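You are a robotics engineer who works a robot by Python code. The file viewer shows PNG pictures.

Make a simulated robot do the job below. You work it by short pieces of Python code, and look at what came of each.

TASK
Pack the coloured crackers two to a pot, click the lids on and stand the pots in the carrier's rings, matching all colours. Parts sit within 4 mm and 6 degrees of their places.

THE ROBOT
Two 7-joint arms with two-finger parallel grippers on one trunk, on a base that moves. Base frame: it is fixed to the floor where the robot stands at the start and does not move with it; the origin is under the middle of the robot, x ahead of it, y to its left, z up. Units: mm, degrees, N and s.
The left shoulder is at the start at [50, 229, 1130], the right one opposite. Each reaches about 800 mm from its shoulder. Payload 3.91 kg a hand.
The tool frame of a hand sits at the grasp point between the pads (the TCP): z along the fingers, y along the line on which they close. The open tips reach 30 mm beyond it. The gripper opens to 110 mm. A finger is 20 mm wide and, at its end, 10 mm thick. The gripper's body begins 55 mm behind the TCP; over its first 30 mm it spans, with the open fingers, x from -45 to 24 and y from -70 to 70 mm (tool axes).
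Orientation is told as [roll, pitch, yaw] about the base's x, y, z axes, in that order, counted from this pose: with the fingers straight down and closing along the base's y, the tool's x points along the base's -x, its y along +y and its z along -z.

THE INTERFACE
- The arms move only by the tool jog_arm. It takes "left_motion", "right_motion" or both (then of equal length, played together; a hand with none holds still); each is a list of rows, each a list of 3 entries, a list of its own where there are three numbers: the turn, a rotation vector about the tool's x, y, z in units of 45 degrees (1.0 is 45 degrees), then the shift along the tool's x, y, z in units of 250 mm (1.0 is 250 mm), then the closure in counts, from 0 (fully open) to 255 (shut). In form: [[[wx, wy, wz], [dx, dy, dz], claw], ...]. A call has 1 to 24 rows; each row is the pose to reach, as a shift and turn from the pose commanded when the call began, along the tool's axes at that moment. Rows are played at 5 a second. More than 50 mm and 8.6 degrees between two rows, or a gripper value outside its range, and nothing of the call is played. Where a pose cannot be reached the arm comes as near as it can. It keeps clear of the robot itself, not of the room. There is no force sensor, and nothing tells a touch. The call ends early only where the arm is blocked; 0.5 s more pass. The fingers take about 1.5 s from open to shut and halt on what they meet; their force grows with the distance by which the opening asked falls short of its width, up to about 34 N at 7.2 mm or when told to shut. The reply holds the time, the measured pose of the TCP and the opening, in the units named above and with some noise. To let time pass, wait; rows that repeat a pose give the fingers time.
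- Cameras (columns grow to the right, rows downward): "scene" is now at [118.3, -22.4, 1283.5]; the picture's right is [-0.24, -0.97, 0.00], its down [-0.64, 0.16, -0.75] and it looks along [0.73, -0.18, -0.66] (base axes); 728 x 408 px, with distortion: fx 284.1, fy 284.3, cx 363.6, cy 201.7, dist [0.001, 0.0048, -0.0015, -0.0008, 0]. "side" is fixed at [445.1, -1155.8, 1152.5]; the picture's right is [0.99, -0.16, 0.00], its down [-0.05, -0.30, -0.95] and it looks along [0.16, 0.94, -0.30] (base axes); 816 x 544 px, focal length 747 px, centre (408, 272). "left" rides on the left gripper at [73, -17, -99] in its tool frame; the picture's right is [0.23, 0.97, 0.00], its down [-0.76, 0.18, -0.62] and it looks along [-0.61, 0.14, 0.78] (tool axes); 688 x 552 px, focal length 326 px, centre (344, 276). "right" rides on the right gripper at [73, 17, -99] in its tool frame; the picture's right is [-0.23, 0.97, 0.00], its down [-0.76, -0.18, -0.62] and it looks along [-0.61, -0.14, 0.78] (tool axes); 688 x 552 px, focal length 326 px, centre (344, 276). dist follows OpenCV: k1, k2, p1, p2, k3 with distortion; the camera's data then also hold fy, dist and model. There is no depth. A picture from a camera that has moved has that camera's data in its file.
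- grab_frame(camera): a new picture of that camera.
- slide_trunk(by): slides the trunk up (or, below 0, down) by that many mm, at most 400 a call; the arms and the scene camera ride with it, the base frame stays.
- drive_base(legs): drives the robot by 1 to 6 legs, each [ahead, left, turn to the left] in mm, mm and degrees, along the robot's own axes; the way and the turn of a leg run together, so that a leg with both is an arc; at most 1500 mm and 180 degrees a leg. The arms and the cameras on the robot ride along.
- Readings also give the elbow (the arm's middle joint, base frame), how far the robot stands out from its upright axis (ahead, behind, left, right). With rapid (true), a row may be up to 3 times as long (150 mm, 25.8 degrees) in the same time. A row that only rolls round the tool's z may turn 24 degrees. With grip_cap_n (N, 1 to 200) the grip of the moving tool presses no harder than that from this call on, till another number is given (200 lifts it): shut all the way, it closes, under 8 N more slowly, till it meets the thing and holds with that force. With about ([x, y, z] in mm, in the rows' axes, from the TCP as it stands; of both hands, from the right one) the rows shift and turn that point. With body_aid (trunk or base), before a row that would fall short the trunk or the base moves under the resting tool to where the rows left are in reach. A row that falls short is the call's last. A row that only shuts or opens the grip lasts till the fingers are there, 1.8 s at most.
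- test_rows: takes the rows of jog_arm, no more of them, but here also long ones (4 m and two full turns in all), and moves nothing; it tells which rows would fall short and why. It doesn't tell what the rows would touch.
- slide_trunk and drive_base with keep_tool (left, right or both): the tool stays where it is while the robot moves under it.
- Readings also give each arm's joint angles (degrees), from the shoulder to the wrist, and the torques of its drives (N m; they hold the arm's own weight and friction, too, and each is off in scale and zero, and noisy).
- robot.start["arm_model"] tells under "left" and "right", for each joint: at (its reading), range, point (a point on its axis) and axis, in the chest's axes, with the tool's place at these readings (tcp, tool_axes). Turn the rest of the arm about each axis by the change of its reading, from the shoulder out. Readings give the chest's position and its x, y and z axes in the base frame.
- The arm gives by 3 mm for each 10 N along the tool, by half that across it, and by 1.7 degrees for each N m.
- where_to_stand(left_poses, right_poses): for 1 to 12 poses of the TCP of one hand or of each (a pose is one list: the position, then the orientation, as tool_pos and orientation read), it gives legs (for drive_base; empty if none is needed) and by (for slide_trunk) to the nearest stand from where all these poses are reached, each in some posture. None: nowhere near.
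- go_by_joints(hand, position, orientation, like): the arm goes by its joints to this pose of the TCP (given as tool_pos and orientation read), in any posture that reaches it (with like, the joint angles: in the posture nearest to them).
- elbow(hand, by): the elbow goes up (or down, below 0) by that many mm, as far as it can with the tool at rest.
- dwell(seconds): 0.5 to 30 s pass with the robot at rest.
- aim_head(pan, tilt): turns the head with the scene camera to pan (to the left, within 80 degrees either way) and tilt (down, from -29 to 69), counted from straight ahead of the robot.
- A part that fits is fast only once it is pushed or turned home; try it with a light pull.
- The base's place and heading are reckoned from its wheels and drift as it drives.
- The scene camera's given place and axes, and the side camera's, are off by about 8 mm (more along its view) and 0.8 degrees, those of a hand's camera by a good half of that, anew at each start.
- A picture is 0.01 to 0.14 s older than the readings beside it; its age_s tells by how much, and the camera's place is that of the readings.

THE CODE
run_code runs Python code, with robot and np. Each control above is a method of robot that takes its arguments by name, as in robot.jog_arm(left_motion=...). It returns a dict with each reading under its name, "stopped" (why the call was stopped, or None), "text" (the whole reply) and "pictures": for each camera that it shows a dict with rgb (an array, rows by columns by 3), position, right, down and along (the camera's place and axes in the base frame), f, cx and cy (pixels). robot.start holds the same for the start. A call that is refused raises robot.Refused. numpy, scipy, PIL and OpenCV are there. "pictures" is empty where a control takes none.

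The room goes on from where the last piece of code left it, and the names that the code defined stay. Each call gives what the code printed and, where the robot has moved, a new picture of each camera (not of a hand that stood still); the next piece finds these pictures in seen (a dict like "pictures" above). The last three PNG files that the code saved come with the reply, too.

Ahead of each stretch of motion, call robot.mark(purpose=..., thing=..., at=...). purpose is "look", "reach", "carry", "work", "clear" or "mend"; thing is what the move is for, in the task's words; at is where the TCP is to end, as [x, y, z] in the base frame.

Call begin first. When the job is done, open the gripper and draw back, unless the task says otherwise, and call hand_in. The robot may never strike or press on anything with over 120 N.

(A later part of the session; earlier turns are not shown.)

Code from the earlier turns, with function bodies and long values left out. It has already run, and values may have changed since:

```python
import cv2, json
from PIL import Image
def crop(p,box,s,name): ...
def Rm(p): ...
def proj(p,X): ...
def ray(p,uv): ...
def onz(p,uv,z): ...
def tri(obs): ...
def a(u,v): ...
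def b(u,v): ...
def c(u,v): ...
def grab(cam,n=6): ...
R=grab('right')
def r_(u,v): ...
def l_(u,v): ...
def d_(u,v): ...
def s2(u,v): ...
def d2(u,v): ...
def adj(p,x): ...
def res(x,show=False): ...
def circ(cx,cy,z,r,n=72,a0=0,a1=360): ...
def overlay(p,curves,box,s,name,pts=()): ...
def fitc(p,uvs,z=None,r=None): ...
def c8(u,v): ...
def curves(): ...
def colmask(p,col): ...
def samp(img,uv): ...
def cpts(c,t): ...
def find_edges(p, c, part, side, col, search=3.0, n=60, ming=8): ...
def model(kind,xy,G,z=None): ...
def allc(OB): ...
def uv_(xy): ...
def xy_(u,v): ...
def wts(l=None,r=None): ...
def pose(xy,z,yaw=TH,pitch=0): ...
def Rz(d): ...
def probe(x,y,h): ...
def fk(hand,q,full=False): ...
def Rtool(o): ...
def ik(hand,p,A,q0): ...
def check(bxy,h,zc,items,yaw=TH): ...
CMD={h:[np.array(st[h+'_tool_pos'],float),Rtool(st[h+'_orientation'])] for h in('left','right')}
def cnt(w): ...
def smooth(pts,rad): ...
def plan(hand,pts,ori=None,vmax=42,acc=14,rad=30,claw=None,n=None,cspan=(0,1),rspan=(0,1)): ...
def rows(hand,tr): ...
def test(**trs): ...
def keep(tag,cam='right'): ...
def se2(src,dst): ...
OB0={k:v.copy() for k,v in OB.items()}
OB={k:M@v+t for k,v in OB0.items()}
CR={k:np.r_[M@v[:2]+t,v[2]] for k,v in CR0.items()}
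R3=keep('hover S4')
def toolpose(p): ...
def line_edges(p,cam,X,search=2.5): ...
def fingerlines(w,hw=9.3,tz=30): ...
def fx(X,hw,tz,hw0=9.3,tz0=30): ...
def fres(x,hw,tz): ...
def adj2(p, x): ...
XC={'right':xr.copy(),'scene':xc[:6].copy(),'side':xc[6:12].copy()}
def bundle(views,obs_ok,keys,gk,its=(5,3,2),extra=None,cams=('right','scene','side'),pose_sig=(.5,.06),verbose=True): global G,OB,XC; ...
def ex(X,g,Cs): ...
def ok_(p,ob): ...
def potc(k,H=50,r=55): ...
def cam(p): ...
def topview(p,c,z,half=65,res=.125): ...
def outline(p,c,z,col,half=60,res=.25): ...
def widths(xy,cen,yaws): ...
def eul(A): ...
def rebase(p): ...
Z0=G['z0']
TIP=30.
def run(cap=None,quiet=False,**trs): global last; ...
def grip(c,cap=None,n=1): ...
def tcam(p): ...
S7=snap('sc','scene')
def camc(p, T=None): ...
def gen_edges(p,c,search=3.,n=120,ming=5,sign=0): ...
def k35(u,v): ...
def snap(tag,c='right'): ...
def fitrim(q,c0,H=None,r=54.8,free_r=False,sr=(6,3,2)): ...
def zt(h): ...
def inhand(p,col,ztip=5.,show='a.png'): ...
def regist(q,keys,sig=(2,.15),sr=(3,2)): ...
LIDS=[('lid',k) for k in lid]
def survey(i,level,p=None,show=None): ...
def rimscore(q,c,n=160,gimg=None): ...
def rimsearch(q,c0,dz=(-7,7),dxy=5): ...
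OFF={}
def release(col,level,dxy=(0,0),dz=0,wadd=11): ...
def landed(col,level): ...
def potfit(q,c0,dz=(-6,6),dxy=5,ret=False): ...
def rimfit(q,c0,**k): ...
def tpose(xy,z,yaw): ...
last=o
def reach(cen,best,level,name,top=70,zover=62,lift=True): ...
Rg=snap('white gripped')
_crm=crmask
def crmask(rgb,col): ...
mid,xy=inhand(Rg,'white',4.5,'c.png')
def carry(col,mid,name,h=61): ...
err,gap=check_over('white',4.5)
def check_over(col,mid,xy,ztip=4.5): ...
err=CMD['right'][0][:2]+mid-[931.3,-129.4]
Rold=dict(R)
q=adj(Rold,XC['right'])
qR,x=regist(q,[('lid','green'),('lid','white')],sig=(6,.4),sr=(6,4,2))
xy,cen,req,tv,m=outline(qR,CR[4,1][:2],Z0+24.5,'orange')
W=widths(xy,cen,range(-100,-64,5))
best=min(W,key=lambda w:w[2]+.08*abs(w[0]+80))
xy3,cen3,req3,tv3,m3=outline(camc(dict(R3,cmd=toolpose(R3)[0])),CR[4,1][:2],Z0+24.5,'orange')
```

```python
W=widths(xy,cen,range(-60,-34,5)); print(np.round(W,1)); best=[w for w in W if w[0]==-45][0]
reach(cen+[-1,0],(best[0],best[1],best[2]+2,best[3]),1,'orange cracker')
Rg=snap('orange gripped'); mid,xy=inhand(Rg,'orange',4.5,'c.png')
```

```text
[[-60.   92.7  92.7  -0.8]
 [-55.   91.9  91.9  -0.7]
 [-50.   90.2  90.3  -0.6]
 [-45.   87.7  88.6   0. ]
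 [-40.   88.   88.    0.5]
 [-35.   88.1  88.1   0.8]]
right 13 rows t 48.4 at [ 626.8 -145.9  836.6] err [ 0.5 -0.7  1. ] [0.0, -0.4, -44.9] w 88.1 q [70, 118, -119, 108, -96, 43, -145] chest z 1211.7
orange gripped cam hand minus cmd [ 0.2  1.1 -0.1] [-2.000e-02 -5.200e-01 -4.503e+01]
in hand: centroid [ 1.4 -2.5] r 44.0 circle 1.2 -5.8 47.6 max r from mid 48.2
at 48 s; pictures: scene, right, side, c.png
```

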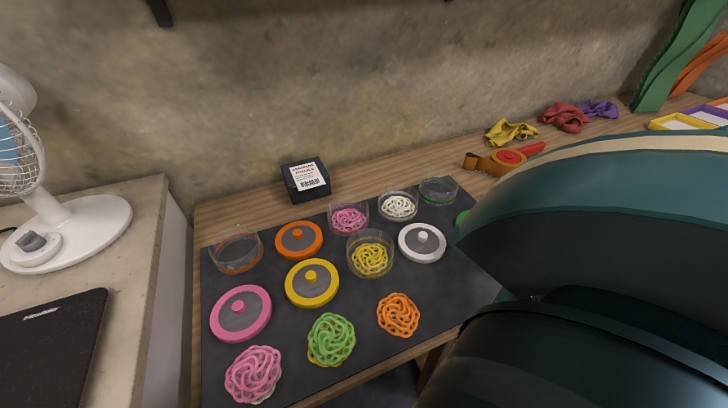

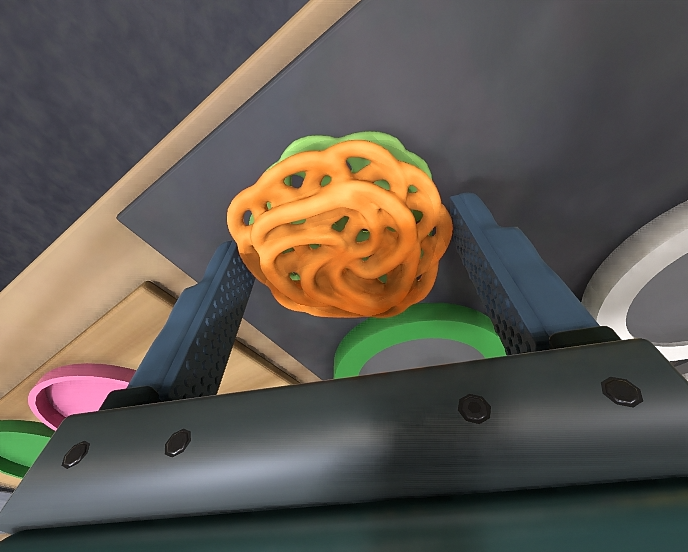

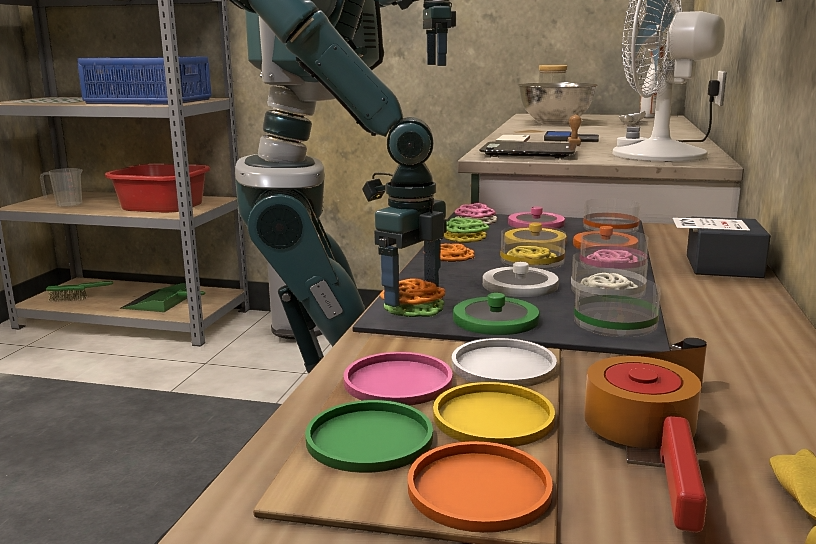

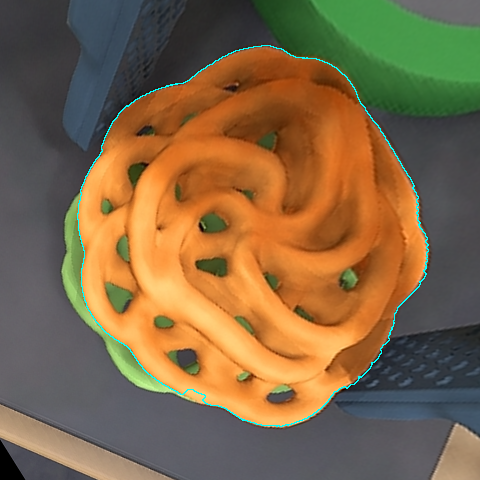

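```python
carry('orange',mid,'orange cracker'); err,gap=check_over('orange',mid,xy)
```

```text
right 19 rows t 52.6 at [1102.6  258.4  876.6] err [-2.4  0.1 -0. ] [0.3, -0.4, -45.0] w 88.1 q [76, 18, -90, 48, -98, 77, -103] chest z 1212.0
over orange cam hand minus cmd [-0.4  2.2 -0.9] [  0.24  -0.34 -44.97]
rim [1108.2, 256.1, 838.5] score 25.4 23.6 cracker minus pot [-1.7 -1. ] tips over rim 8.1
at 53 s; pictures: scene, right, side, a.png
```

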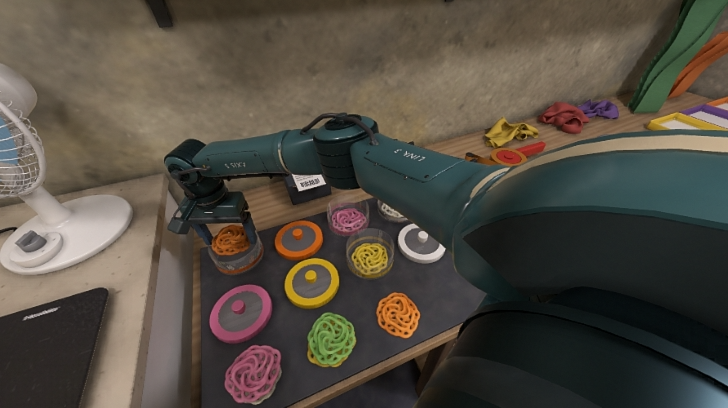

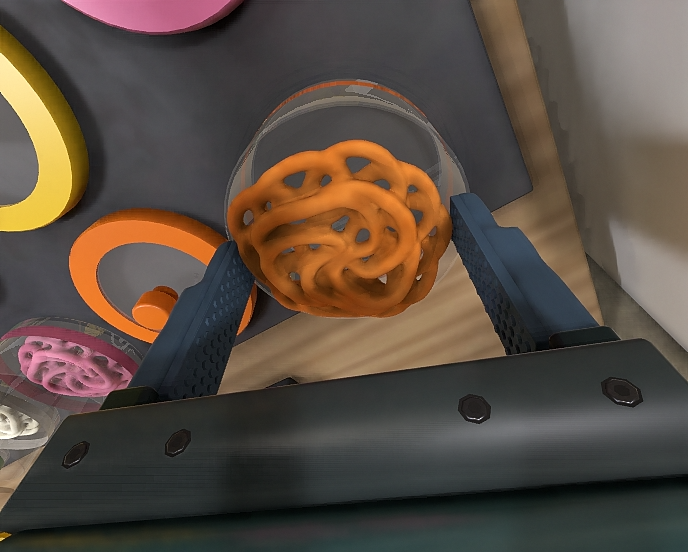

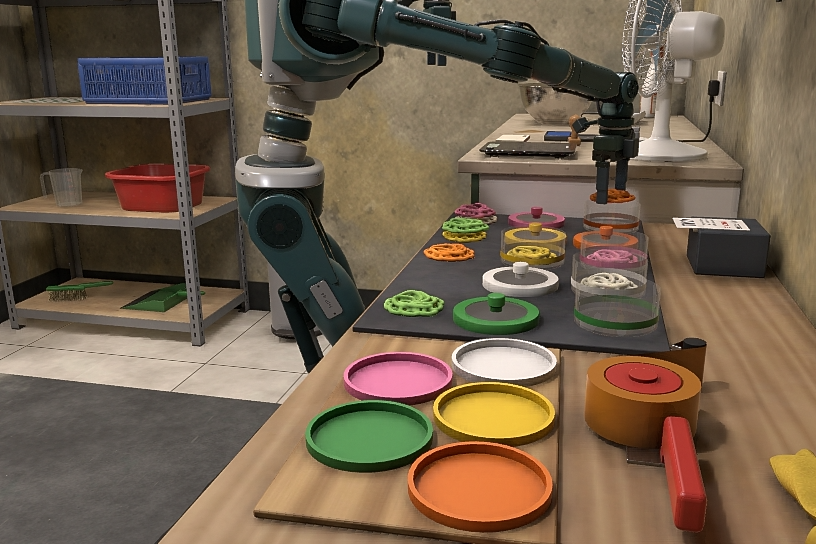

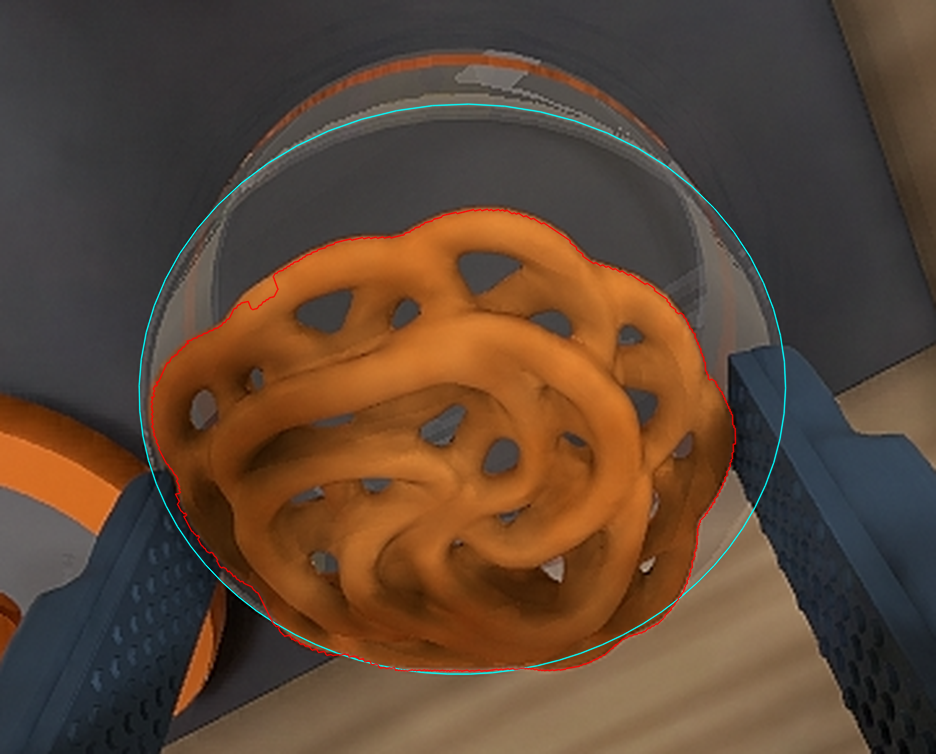

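```python
def release(col,level,dxy=(0,0),dz=0,wadd=11):
    p,A=CMD['right']; p2=p+np.r_[dxy,dz]; w=last['right_gripper_width']
    run(right=plan('right',[p2],vmax=6,acc=4),quiet=True)
    run(right=[(p2,A,cnt(min(110,w+wadd)))])
    return landed(col,level)
Rp=release('orange',0,-err,-(gap-3))
Sx=snap('sc','scene'); cen,best=survey(0,1,Sx,'c.png'); survey(0,1,S7)
```

```text
right 1 rows t 54.0 at [1105.9  258.7  873.3] err [-0.9 -0.6  1.8] [0.4, -0.4, -45.0] w 98.5 q [75, 17, -90, 46, -98, 76, -104] chest z 1212.0
landed orange cam hand minus cmd [-0.8  0.6  1.3] [  0.3   -0.42 -44.88]
rim [1108.1, 255.9, 836.8] score 34.9 landed off centre [ 0.5 -0.2] r 44.0 circle [-0.  -3.1] 47.5
stack 0 pink centre [848.6 365.6] r 44.7 yaw,width [-70.   87.6  88.4  -0.1]
stack 0 pink centre [849.2 365.6] r 44.8 yaw,width [-75.   87.9  88.3  -0.9]
at 54 s; pictures: scene, right, side, b.png, c.png
```

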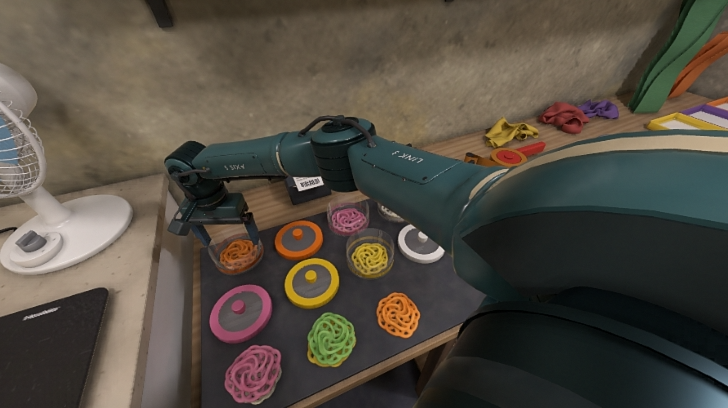

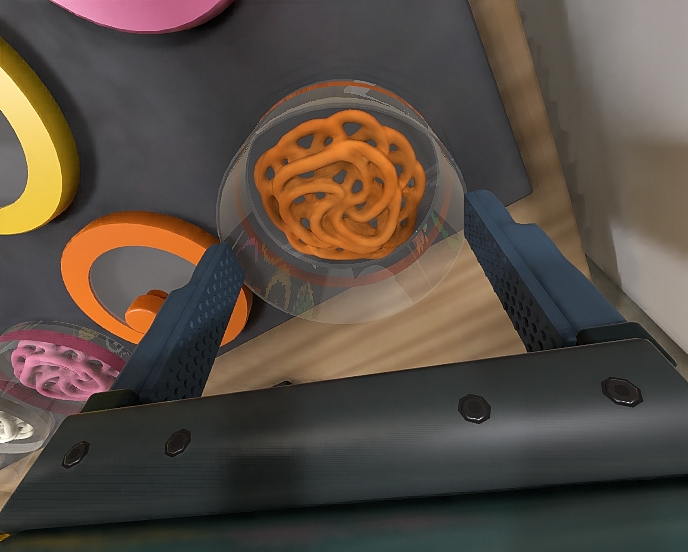

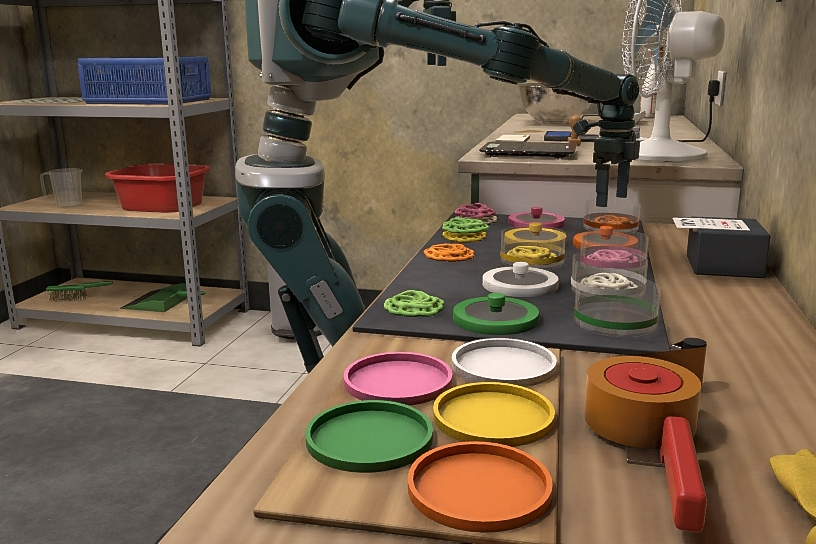

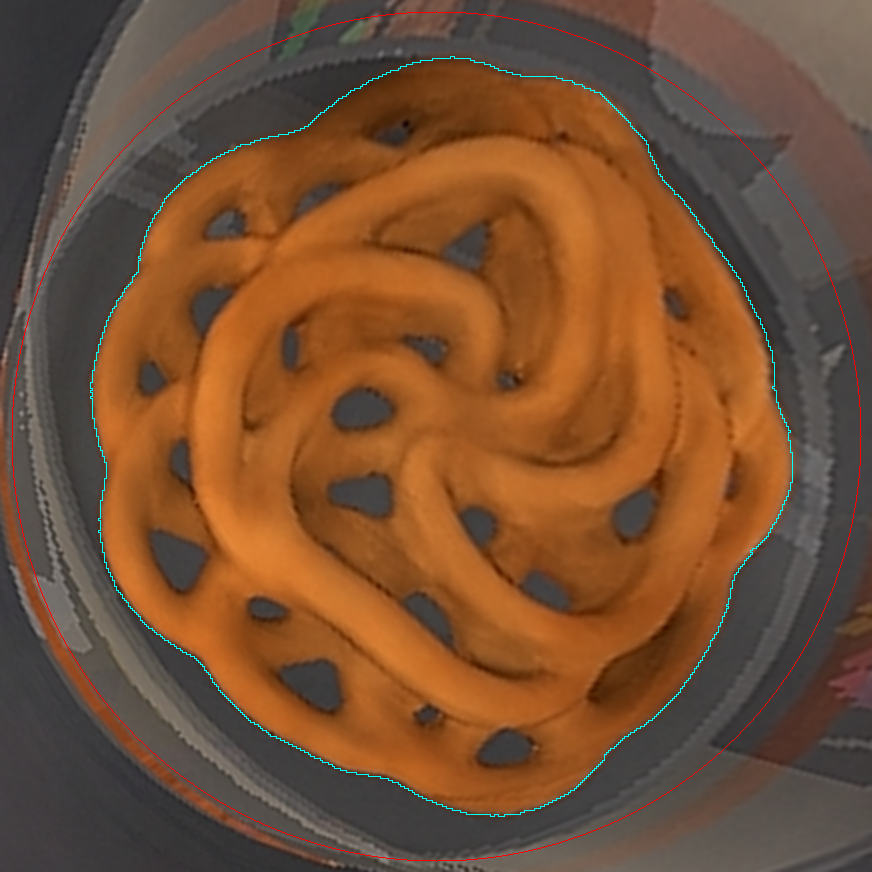

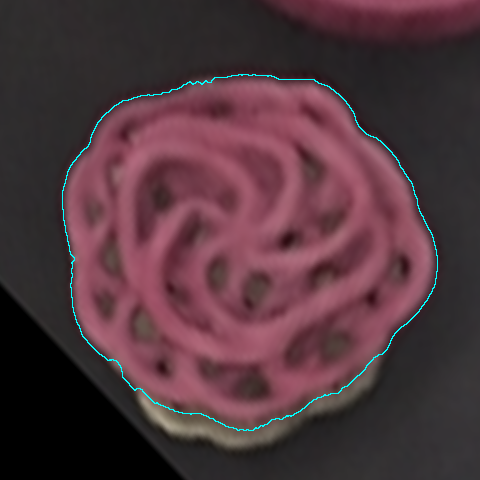

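```python
q,x=regist(cam(Sx),LIDS)
E_=onz(q,[(166,176),(155,290),(142,405)],896); print(E_.round())
d=E_[0,:2]-E_[2,:2]; d/=np.linalg.norm(d); nrm=np.array([d[1],-d[0]])
for n,xy_ in (('S1',cen),('pink lid',OB['lid','pink']),('orange pot',OB['pot','orange'])): print(n,((xy_-E_[2,:2])@nrm).round())
reach(cen,best,1,'pink cracker')
Rg=snap('pink gripped'); mid,xy=inhand(Rg,'pink',4.5,'c.png')
```

```text
[[1382.  279.  896.]
 [1049.  414.  896.]
 [ 881.  484.  896.]]
S1 122.0
pink lid 112.0
orange pot 125.0
right 12 rows t 58.3 at [846.7 363.4 837.4] err [-1.8 -2.2  1.8] [0.1, -0.1, -69.8] w 83.5 q [68, 27, -100, 109, -116, 78, -23] chest z 1210.5
pink gripped cam hand minus cmd [0.9 1.4 0.6] [ 1.200e-01 -3.000e-02 -6.982e+01]
in hand: centroid [0.5 0.1] r 43.7 circle 2.5 -1.4 47.9 max r from mid 48.7
at 58 s; pictures: scene, right, side, c.png
```

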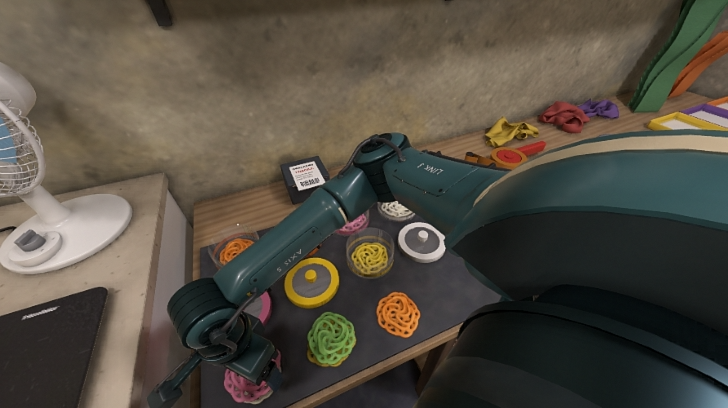

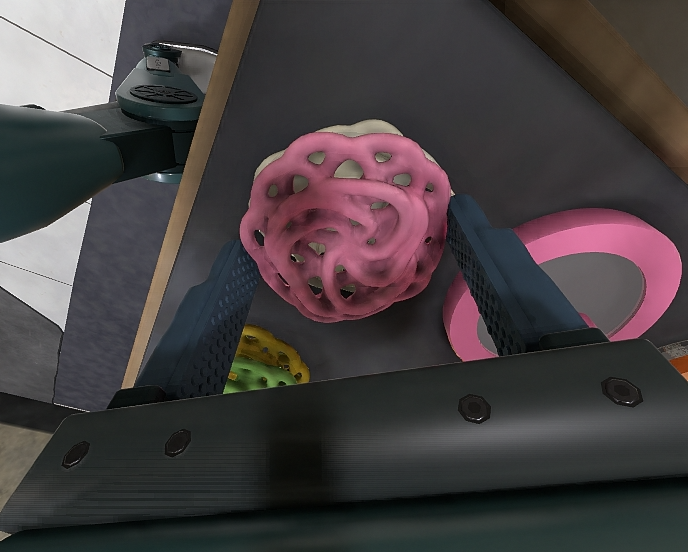

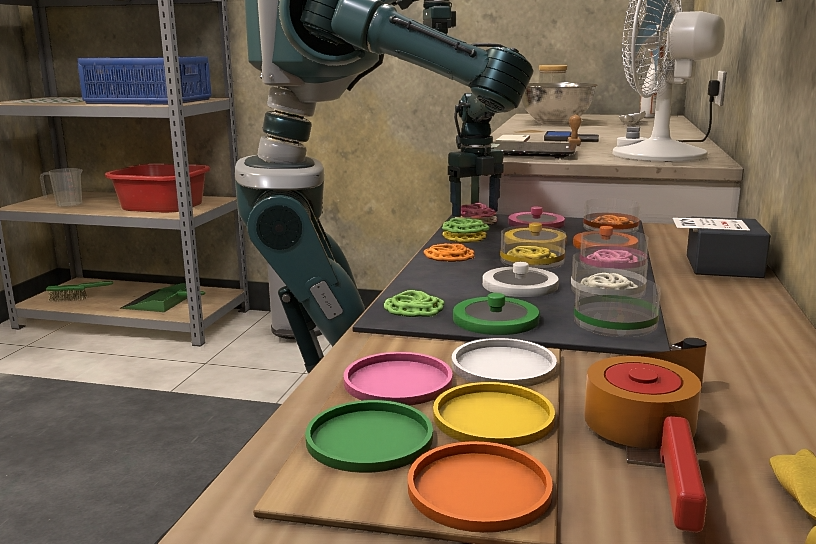

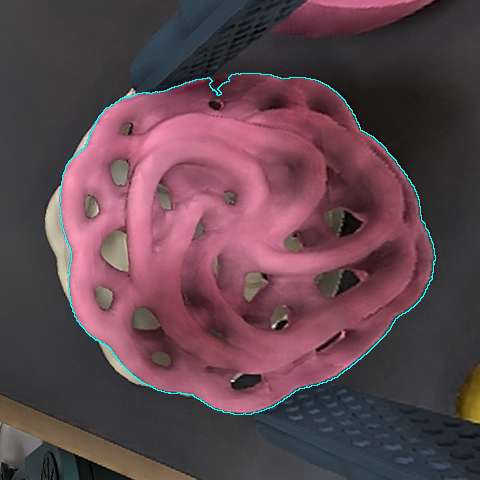

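```python
carry('pink',mid,'pink cracker'); err,gap=check_over('pink',mid,xy)
```

```text
right 14 rows t 61.8 at [994.6  -2.1 878.5] err [-0.7 -0.1  2.7] [0.5, 0.0, -69.9] w 44.0 q [73, 61, -92, 76, -94, 72, -94] chest z 1210.9
over pink cam hand minus cmd [1.2 0.3 1.8] [  0.41  -0.13 -69.85]
rim [996.4, -0.9, 836.4] score 31.1 23.6 cracker minus pot [-0.2 -1.2] tips over rim 9.4
at 62 s; pictures: scene, right, side, a.png
```

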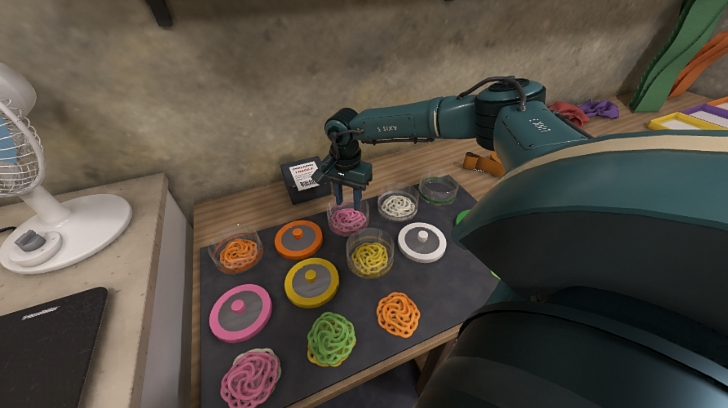

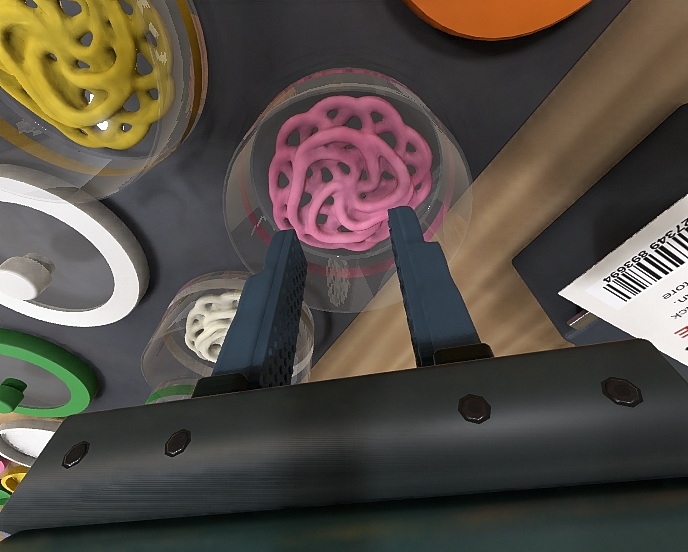

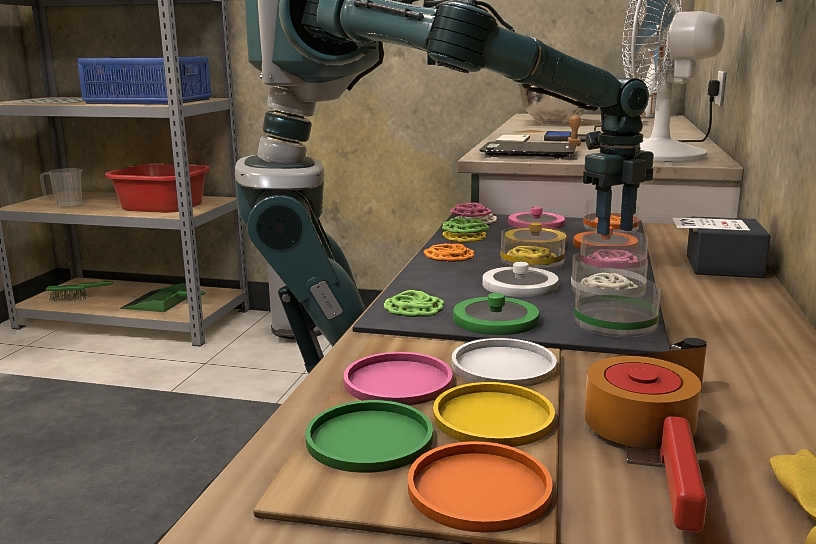

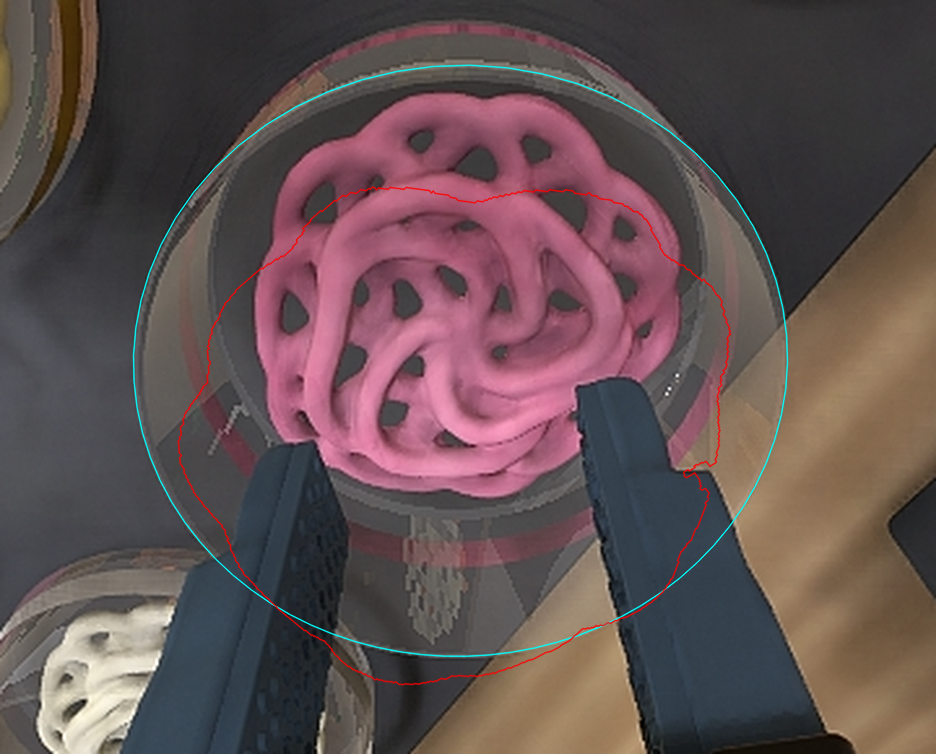

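```python
print(np.round(widths(xy,np.zeros(2),[-70]),1))
Sx=snap('sc','scene'); cen,best=survey(0,1,Sx,'c.png')
Dx=snap('s','side'); crop(Dx,(435,190,515,245),14,'a.png')
Lx=dict(robot.grab_frame(camera='left')['pictures']['left']); crop(Lx,(0,0,130,110),8,'b.png')
```

```text
[[-70.   84.6  85.4   0.7]]
stack 0 pink centre [842.4 374.7] r 44.0 yaw,width [-75.   87.9  87.9  -0.9]
at 64 s; pictures: c.png, a.png, b.png
```

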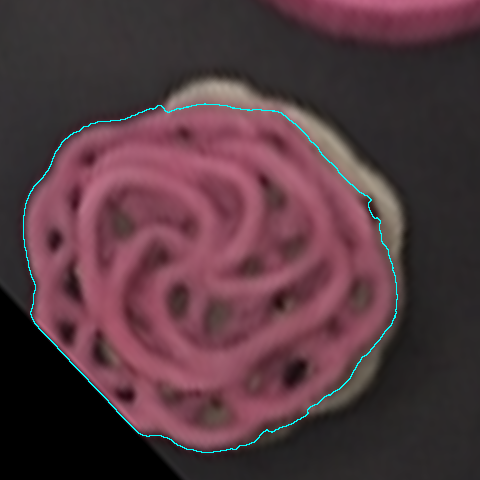

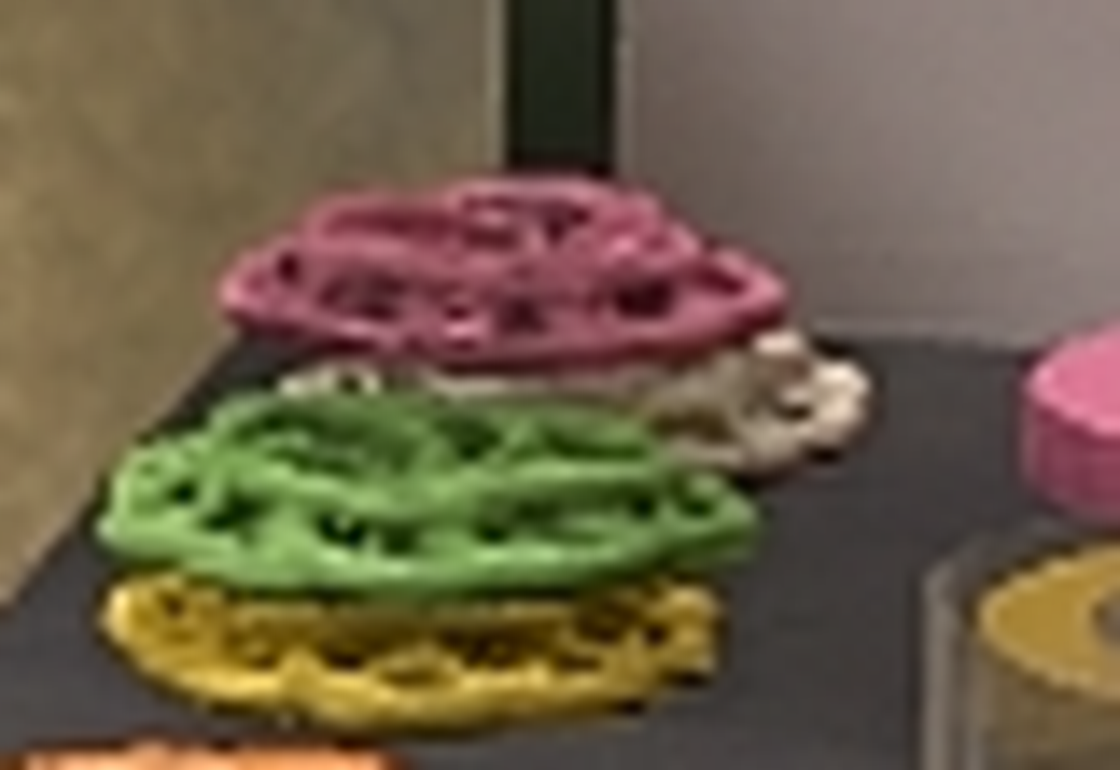

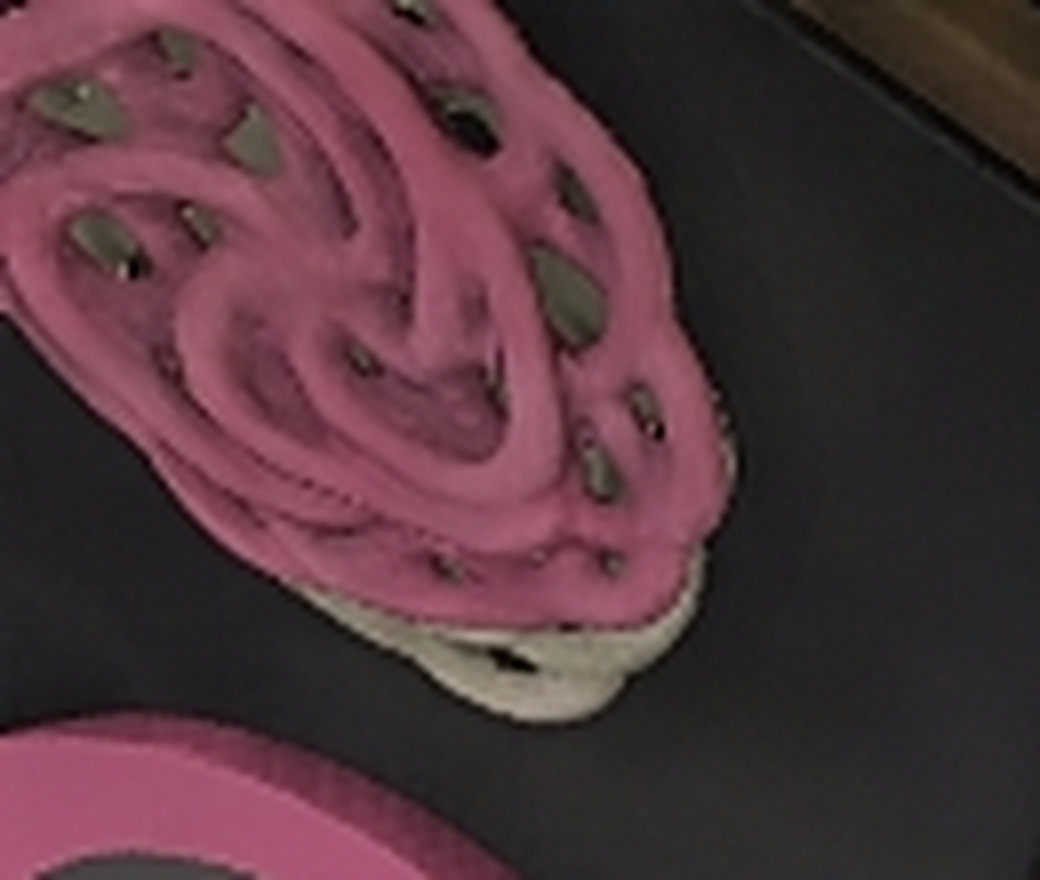

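```python
def reach(cen,best,level,name,top=70,zover=62,lift=True,purpose='reach',dz=0,cspan=(.02,.4)):
    yaw,_,wd,off=best; ey=np.array([-np.sin(np.radians(yaw)),np.cos(np.radians(yaw))])
    tgt=np.r_[cen+off*ey,zt(15 if level else -.3)+dz]; p=CMD['right'][0]
    pts=([np.r_[p[:2],zt(top)]] if lift else [])+[np.r_[tgt[:2],zt(zover)],tgt]
    rad=([12] if lift else [])+[22 if level else 30]
    tr=plan('right',pts,ori=[0,0,yaw],rad=rad,vmax=44,acc=10,claw=cnt(min(110,wd+14)),cspan=cspan,rspan=(.1,.8))
    tr+=[(tr[-1][0],tr[-1][1],255)]
    tt=test(right=tr)['text']
    if not tt.startswith('every'): raise RuntimeError(tt)
    robot.mark(purpose=purpose,thing=name,at=tgt.tolist())
    return run(cap=5,right=tr)
reach(np.array([842.2,375.8]),(-70,88,88,0),1,'pink cracker that slipped',purpose='mend',top=68,cspan=(0,.05))
Rg=snap('pink gripped'); mid,xy=inhand(Rg,'pink',8,'c.png'); print(np.round(widths(xy,mid,[-70]),1))
crop(Rg,(200,100,500,350),4.5,'a.png')
```

```text
right 15 rows t 69.5 at [841.2 375.5 833.8] err [-1.  -0.3  2.2] [0.5, 0.0, -69.9] w 83.7 q [67, 25, -100, 109, -117, 79, -21] chest z 1208.7
pink gripped cam hand minus cmd [0.4 0.4 1. ] [  0.35  -0.12 -69.9 ]
in hand: centroid [0.7 0.1] r 44.0 circle 2.6 -1.6 48.2 max r from mid 49.2
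[[-70.   84.9  85.8  -0.3]]
at 70 s; pictures: scene, right, side, c.png, a.png
```

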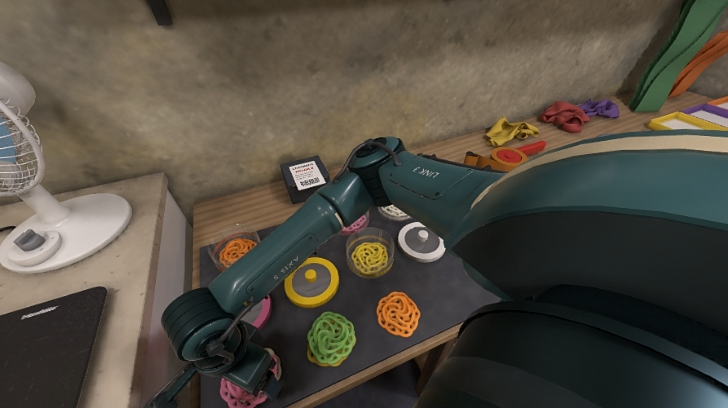

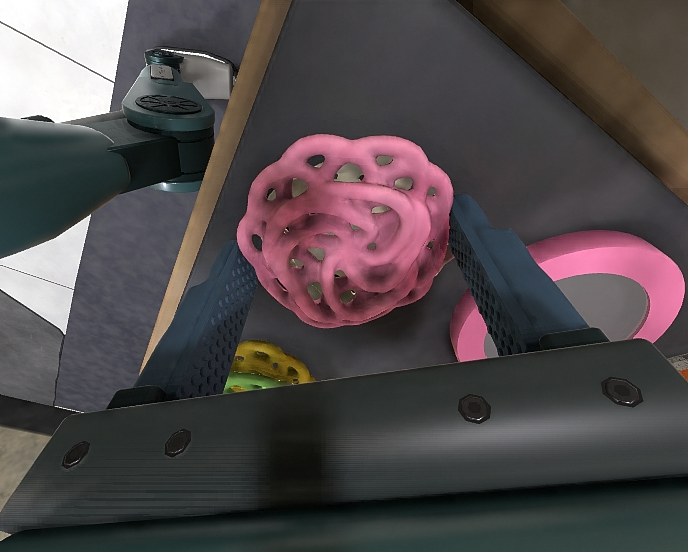

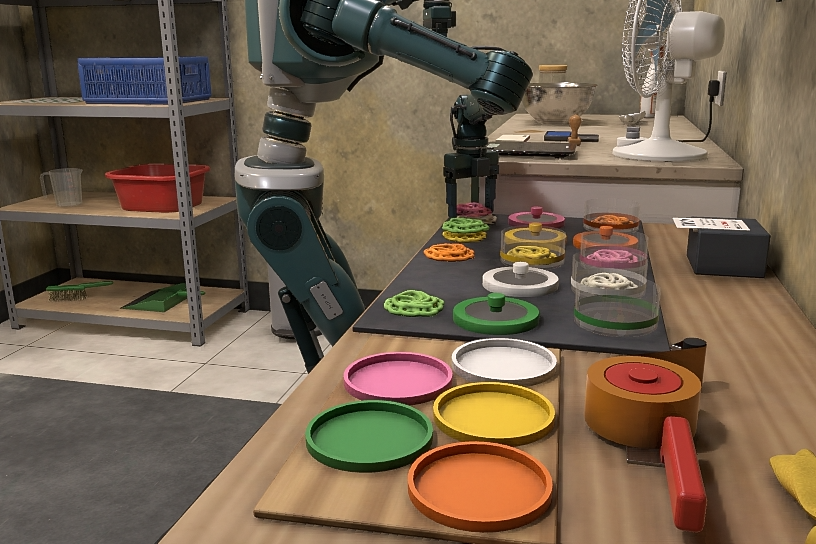

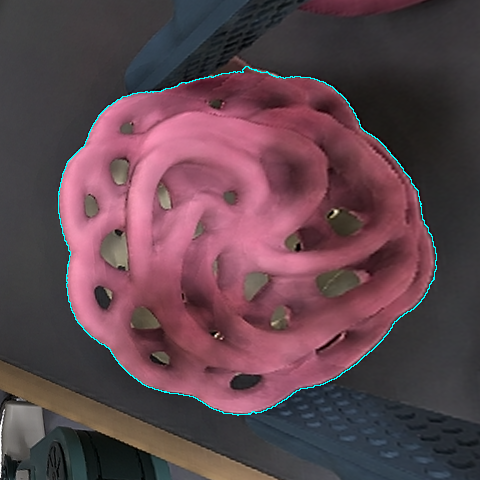

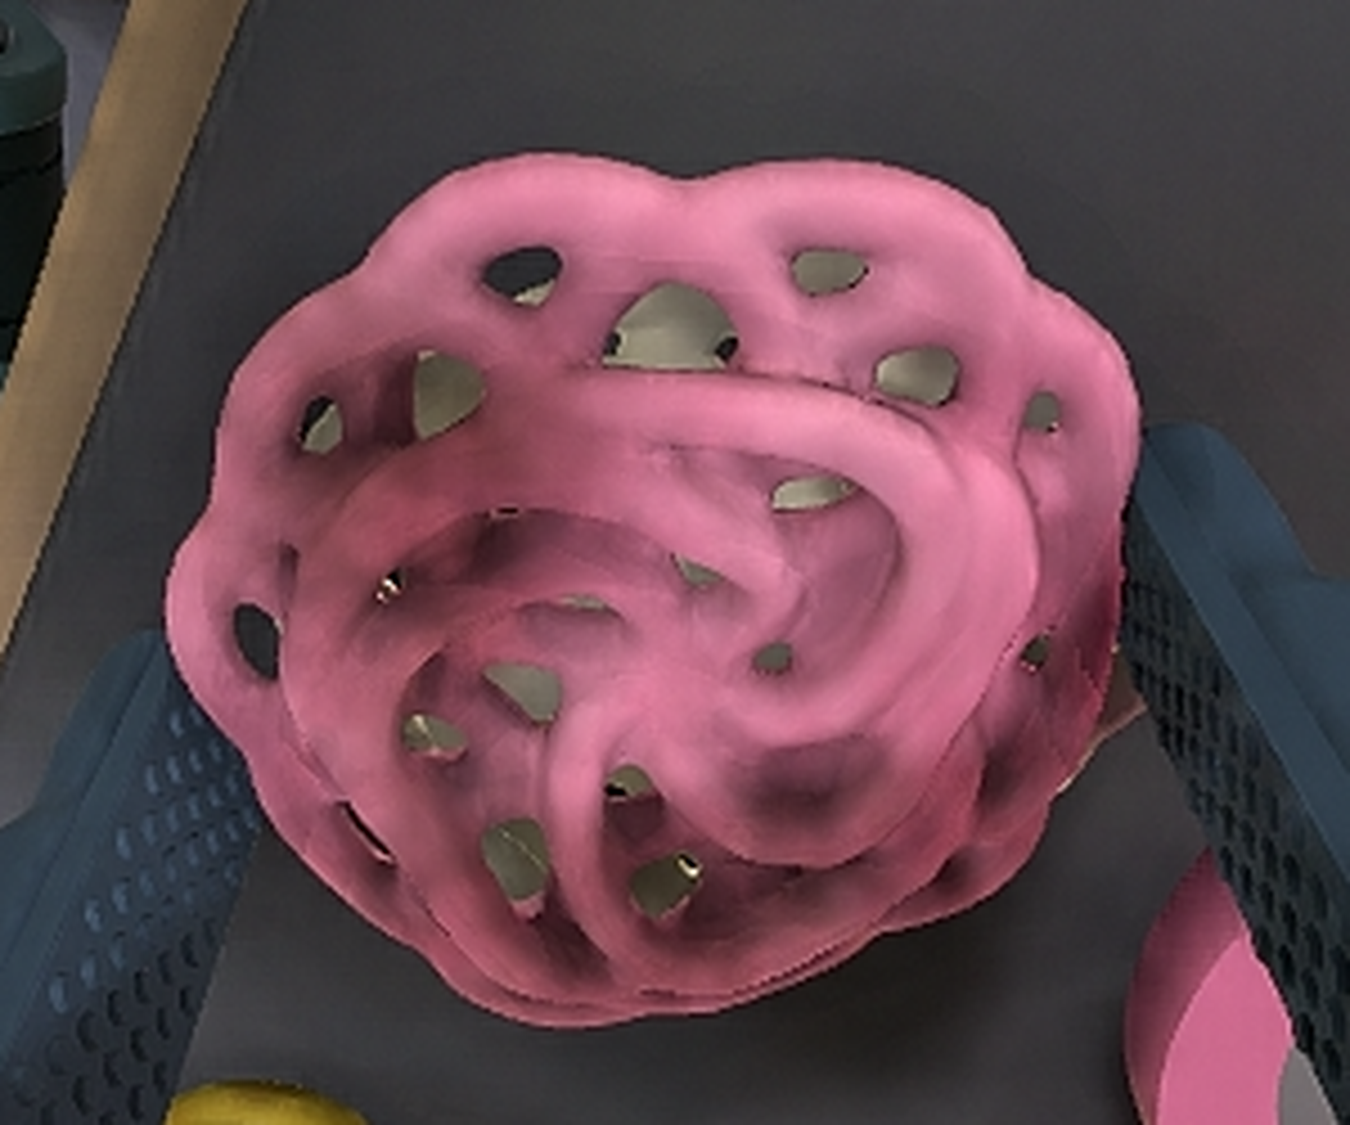

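```python
def lift(name,col,ztip,h,purpose='carry'):
    p=CMD['right'][0]; robot.mark(purpose=purpose,thing=name,at=np.r_[OB['pot',col],zt(55)].tolist())
    run(right=plan('right',[np.r_[p[:2],zt(h)]],vmax=16,acc=6))
    Rg=snap('lifted'); return Rg
mid0=mid.copy()
Rg=lift('pink cracker','pink',8,45); mid,xy=inhand(Rg,'pink',8,'c.png')
Dx=snap('s','side'); crop(Dx,(430,165,520,245),11,'a.png')
```

```text
right 4 rows t 70.7 at [840.4 374.8 864.1] err [-1.8 -1.   2.5] [0.5, 0.0, -69.9] w 83.8 q [70, 26, -98, 112, -114, 82, -20] chest z 1208.7
lifted cam hand minus cmd [-0.2  1.9  0.3] [  0.42  -0.2  -69.96]
in hand: centroid [0.7 0.1] r 44.0 circle 2.5 -1.5 48.1 max r from mid 49.0
at 71 s; pictures: scene, right, side, c.png, a.png
```

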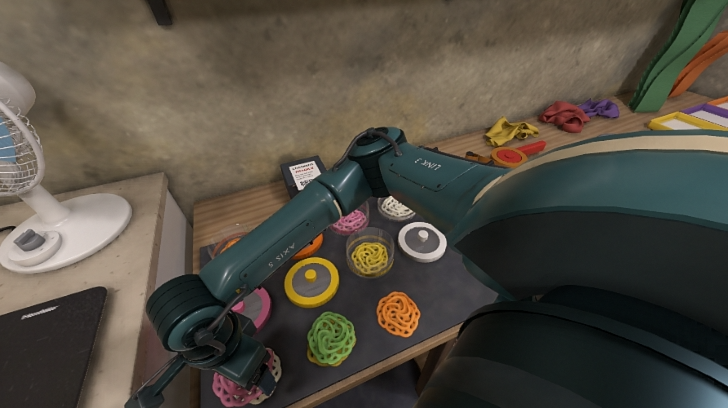

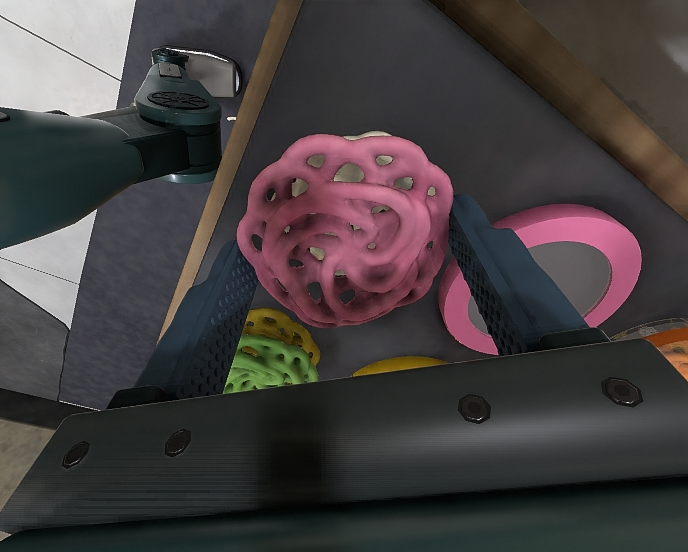

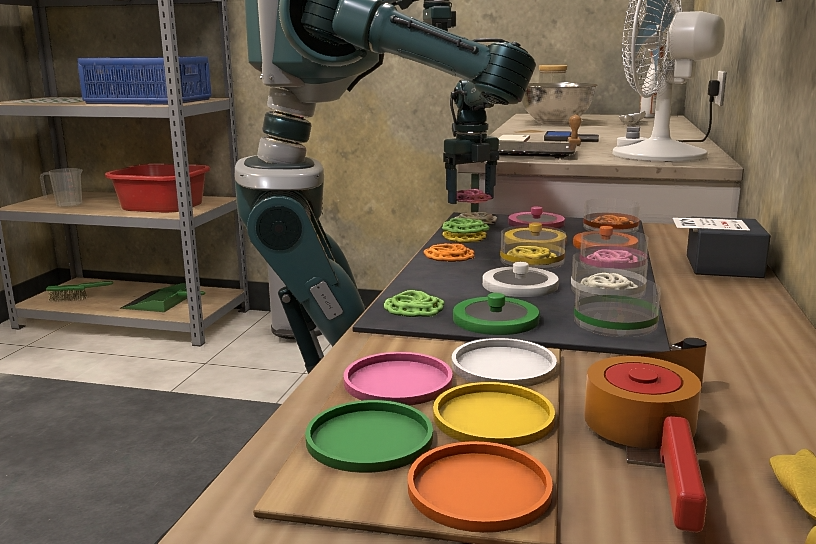

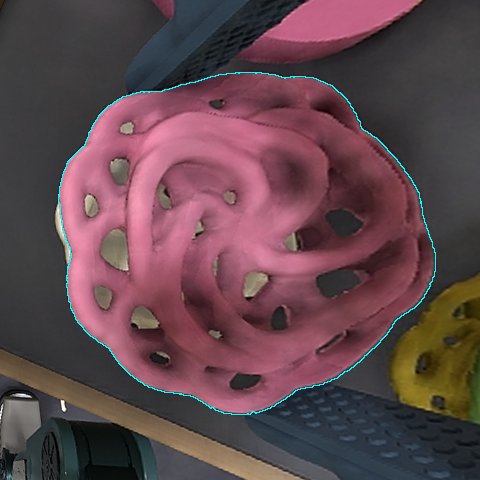

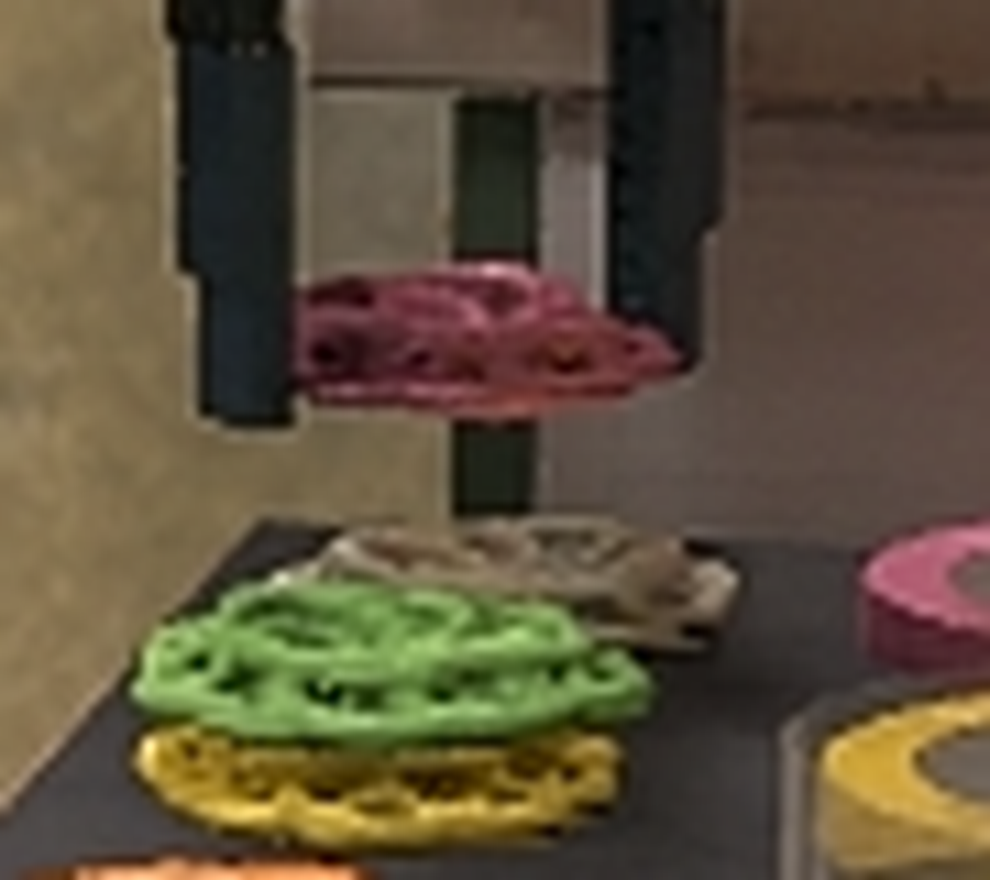

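```python
OFF['pink']=np.array([-.1,-1.4,-2.2])
carry('pink',mid,'pink cracker'); err,gap=check_over('pink',mid,xy,8)
```

```text
right 14 rows t 74.0 at [994.7  -2.1 879.7] err [-0.7 -1.4  4.3] [0.5, -0.1, -69.9] w 83.7 q [74, 61, -93, 76, -94, 71, -93] chest z 1210.3
over pink cam hand minus cmd [1.9 2.3 3.3] [  0.35  -0.28 -69.9 ]
rim [995.6, -0.7, 835.3] score 25.9 22.9 cracker minus pot [ 0.8 -0.3] tips over rim 10.1
at 74 s; pictures: scene, right, side, a.png
```

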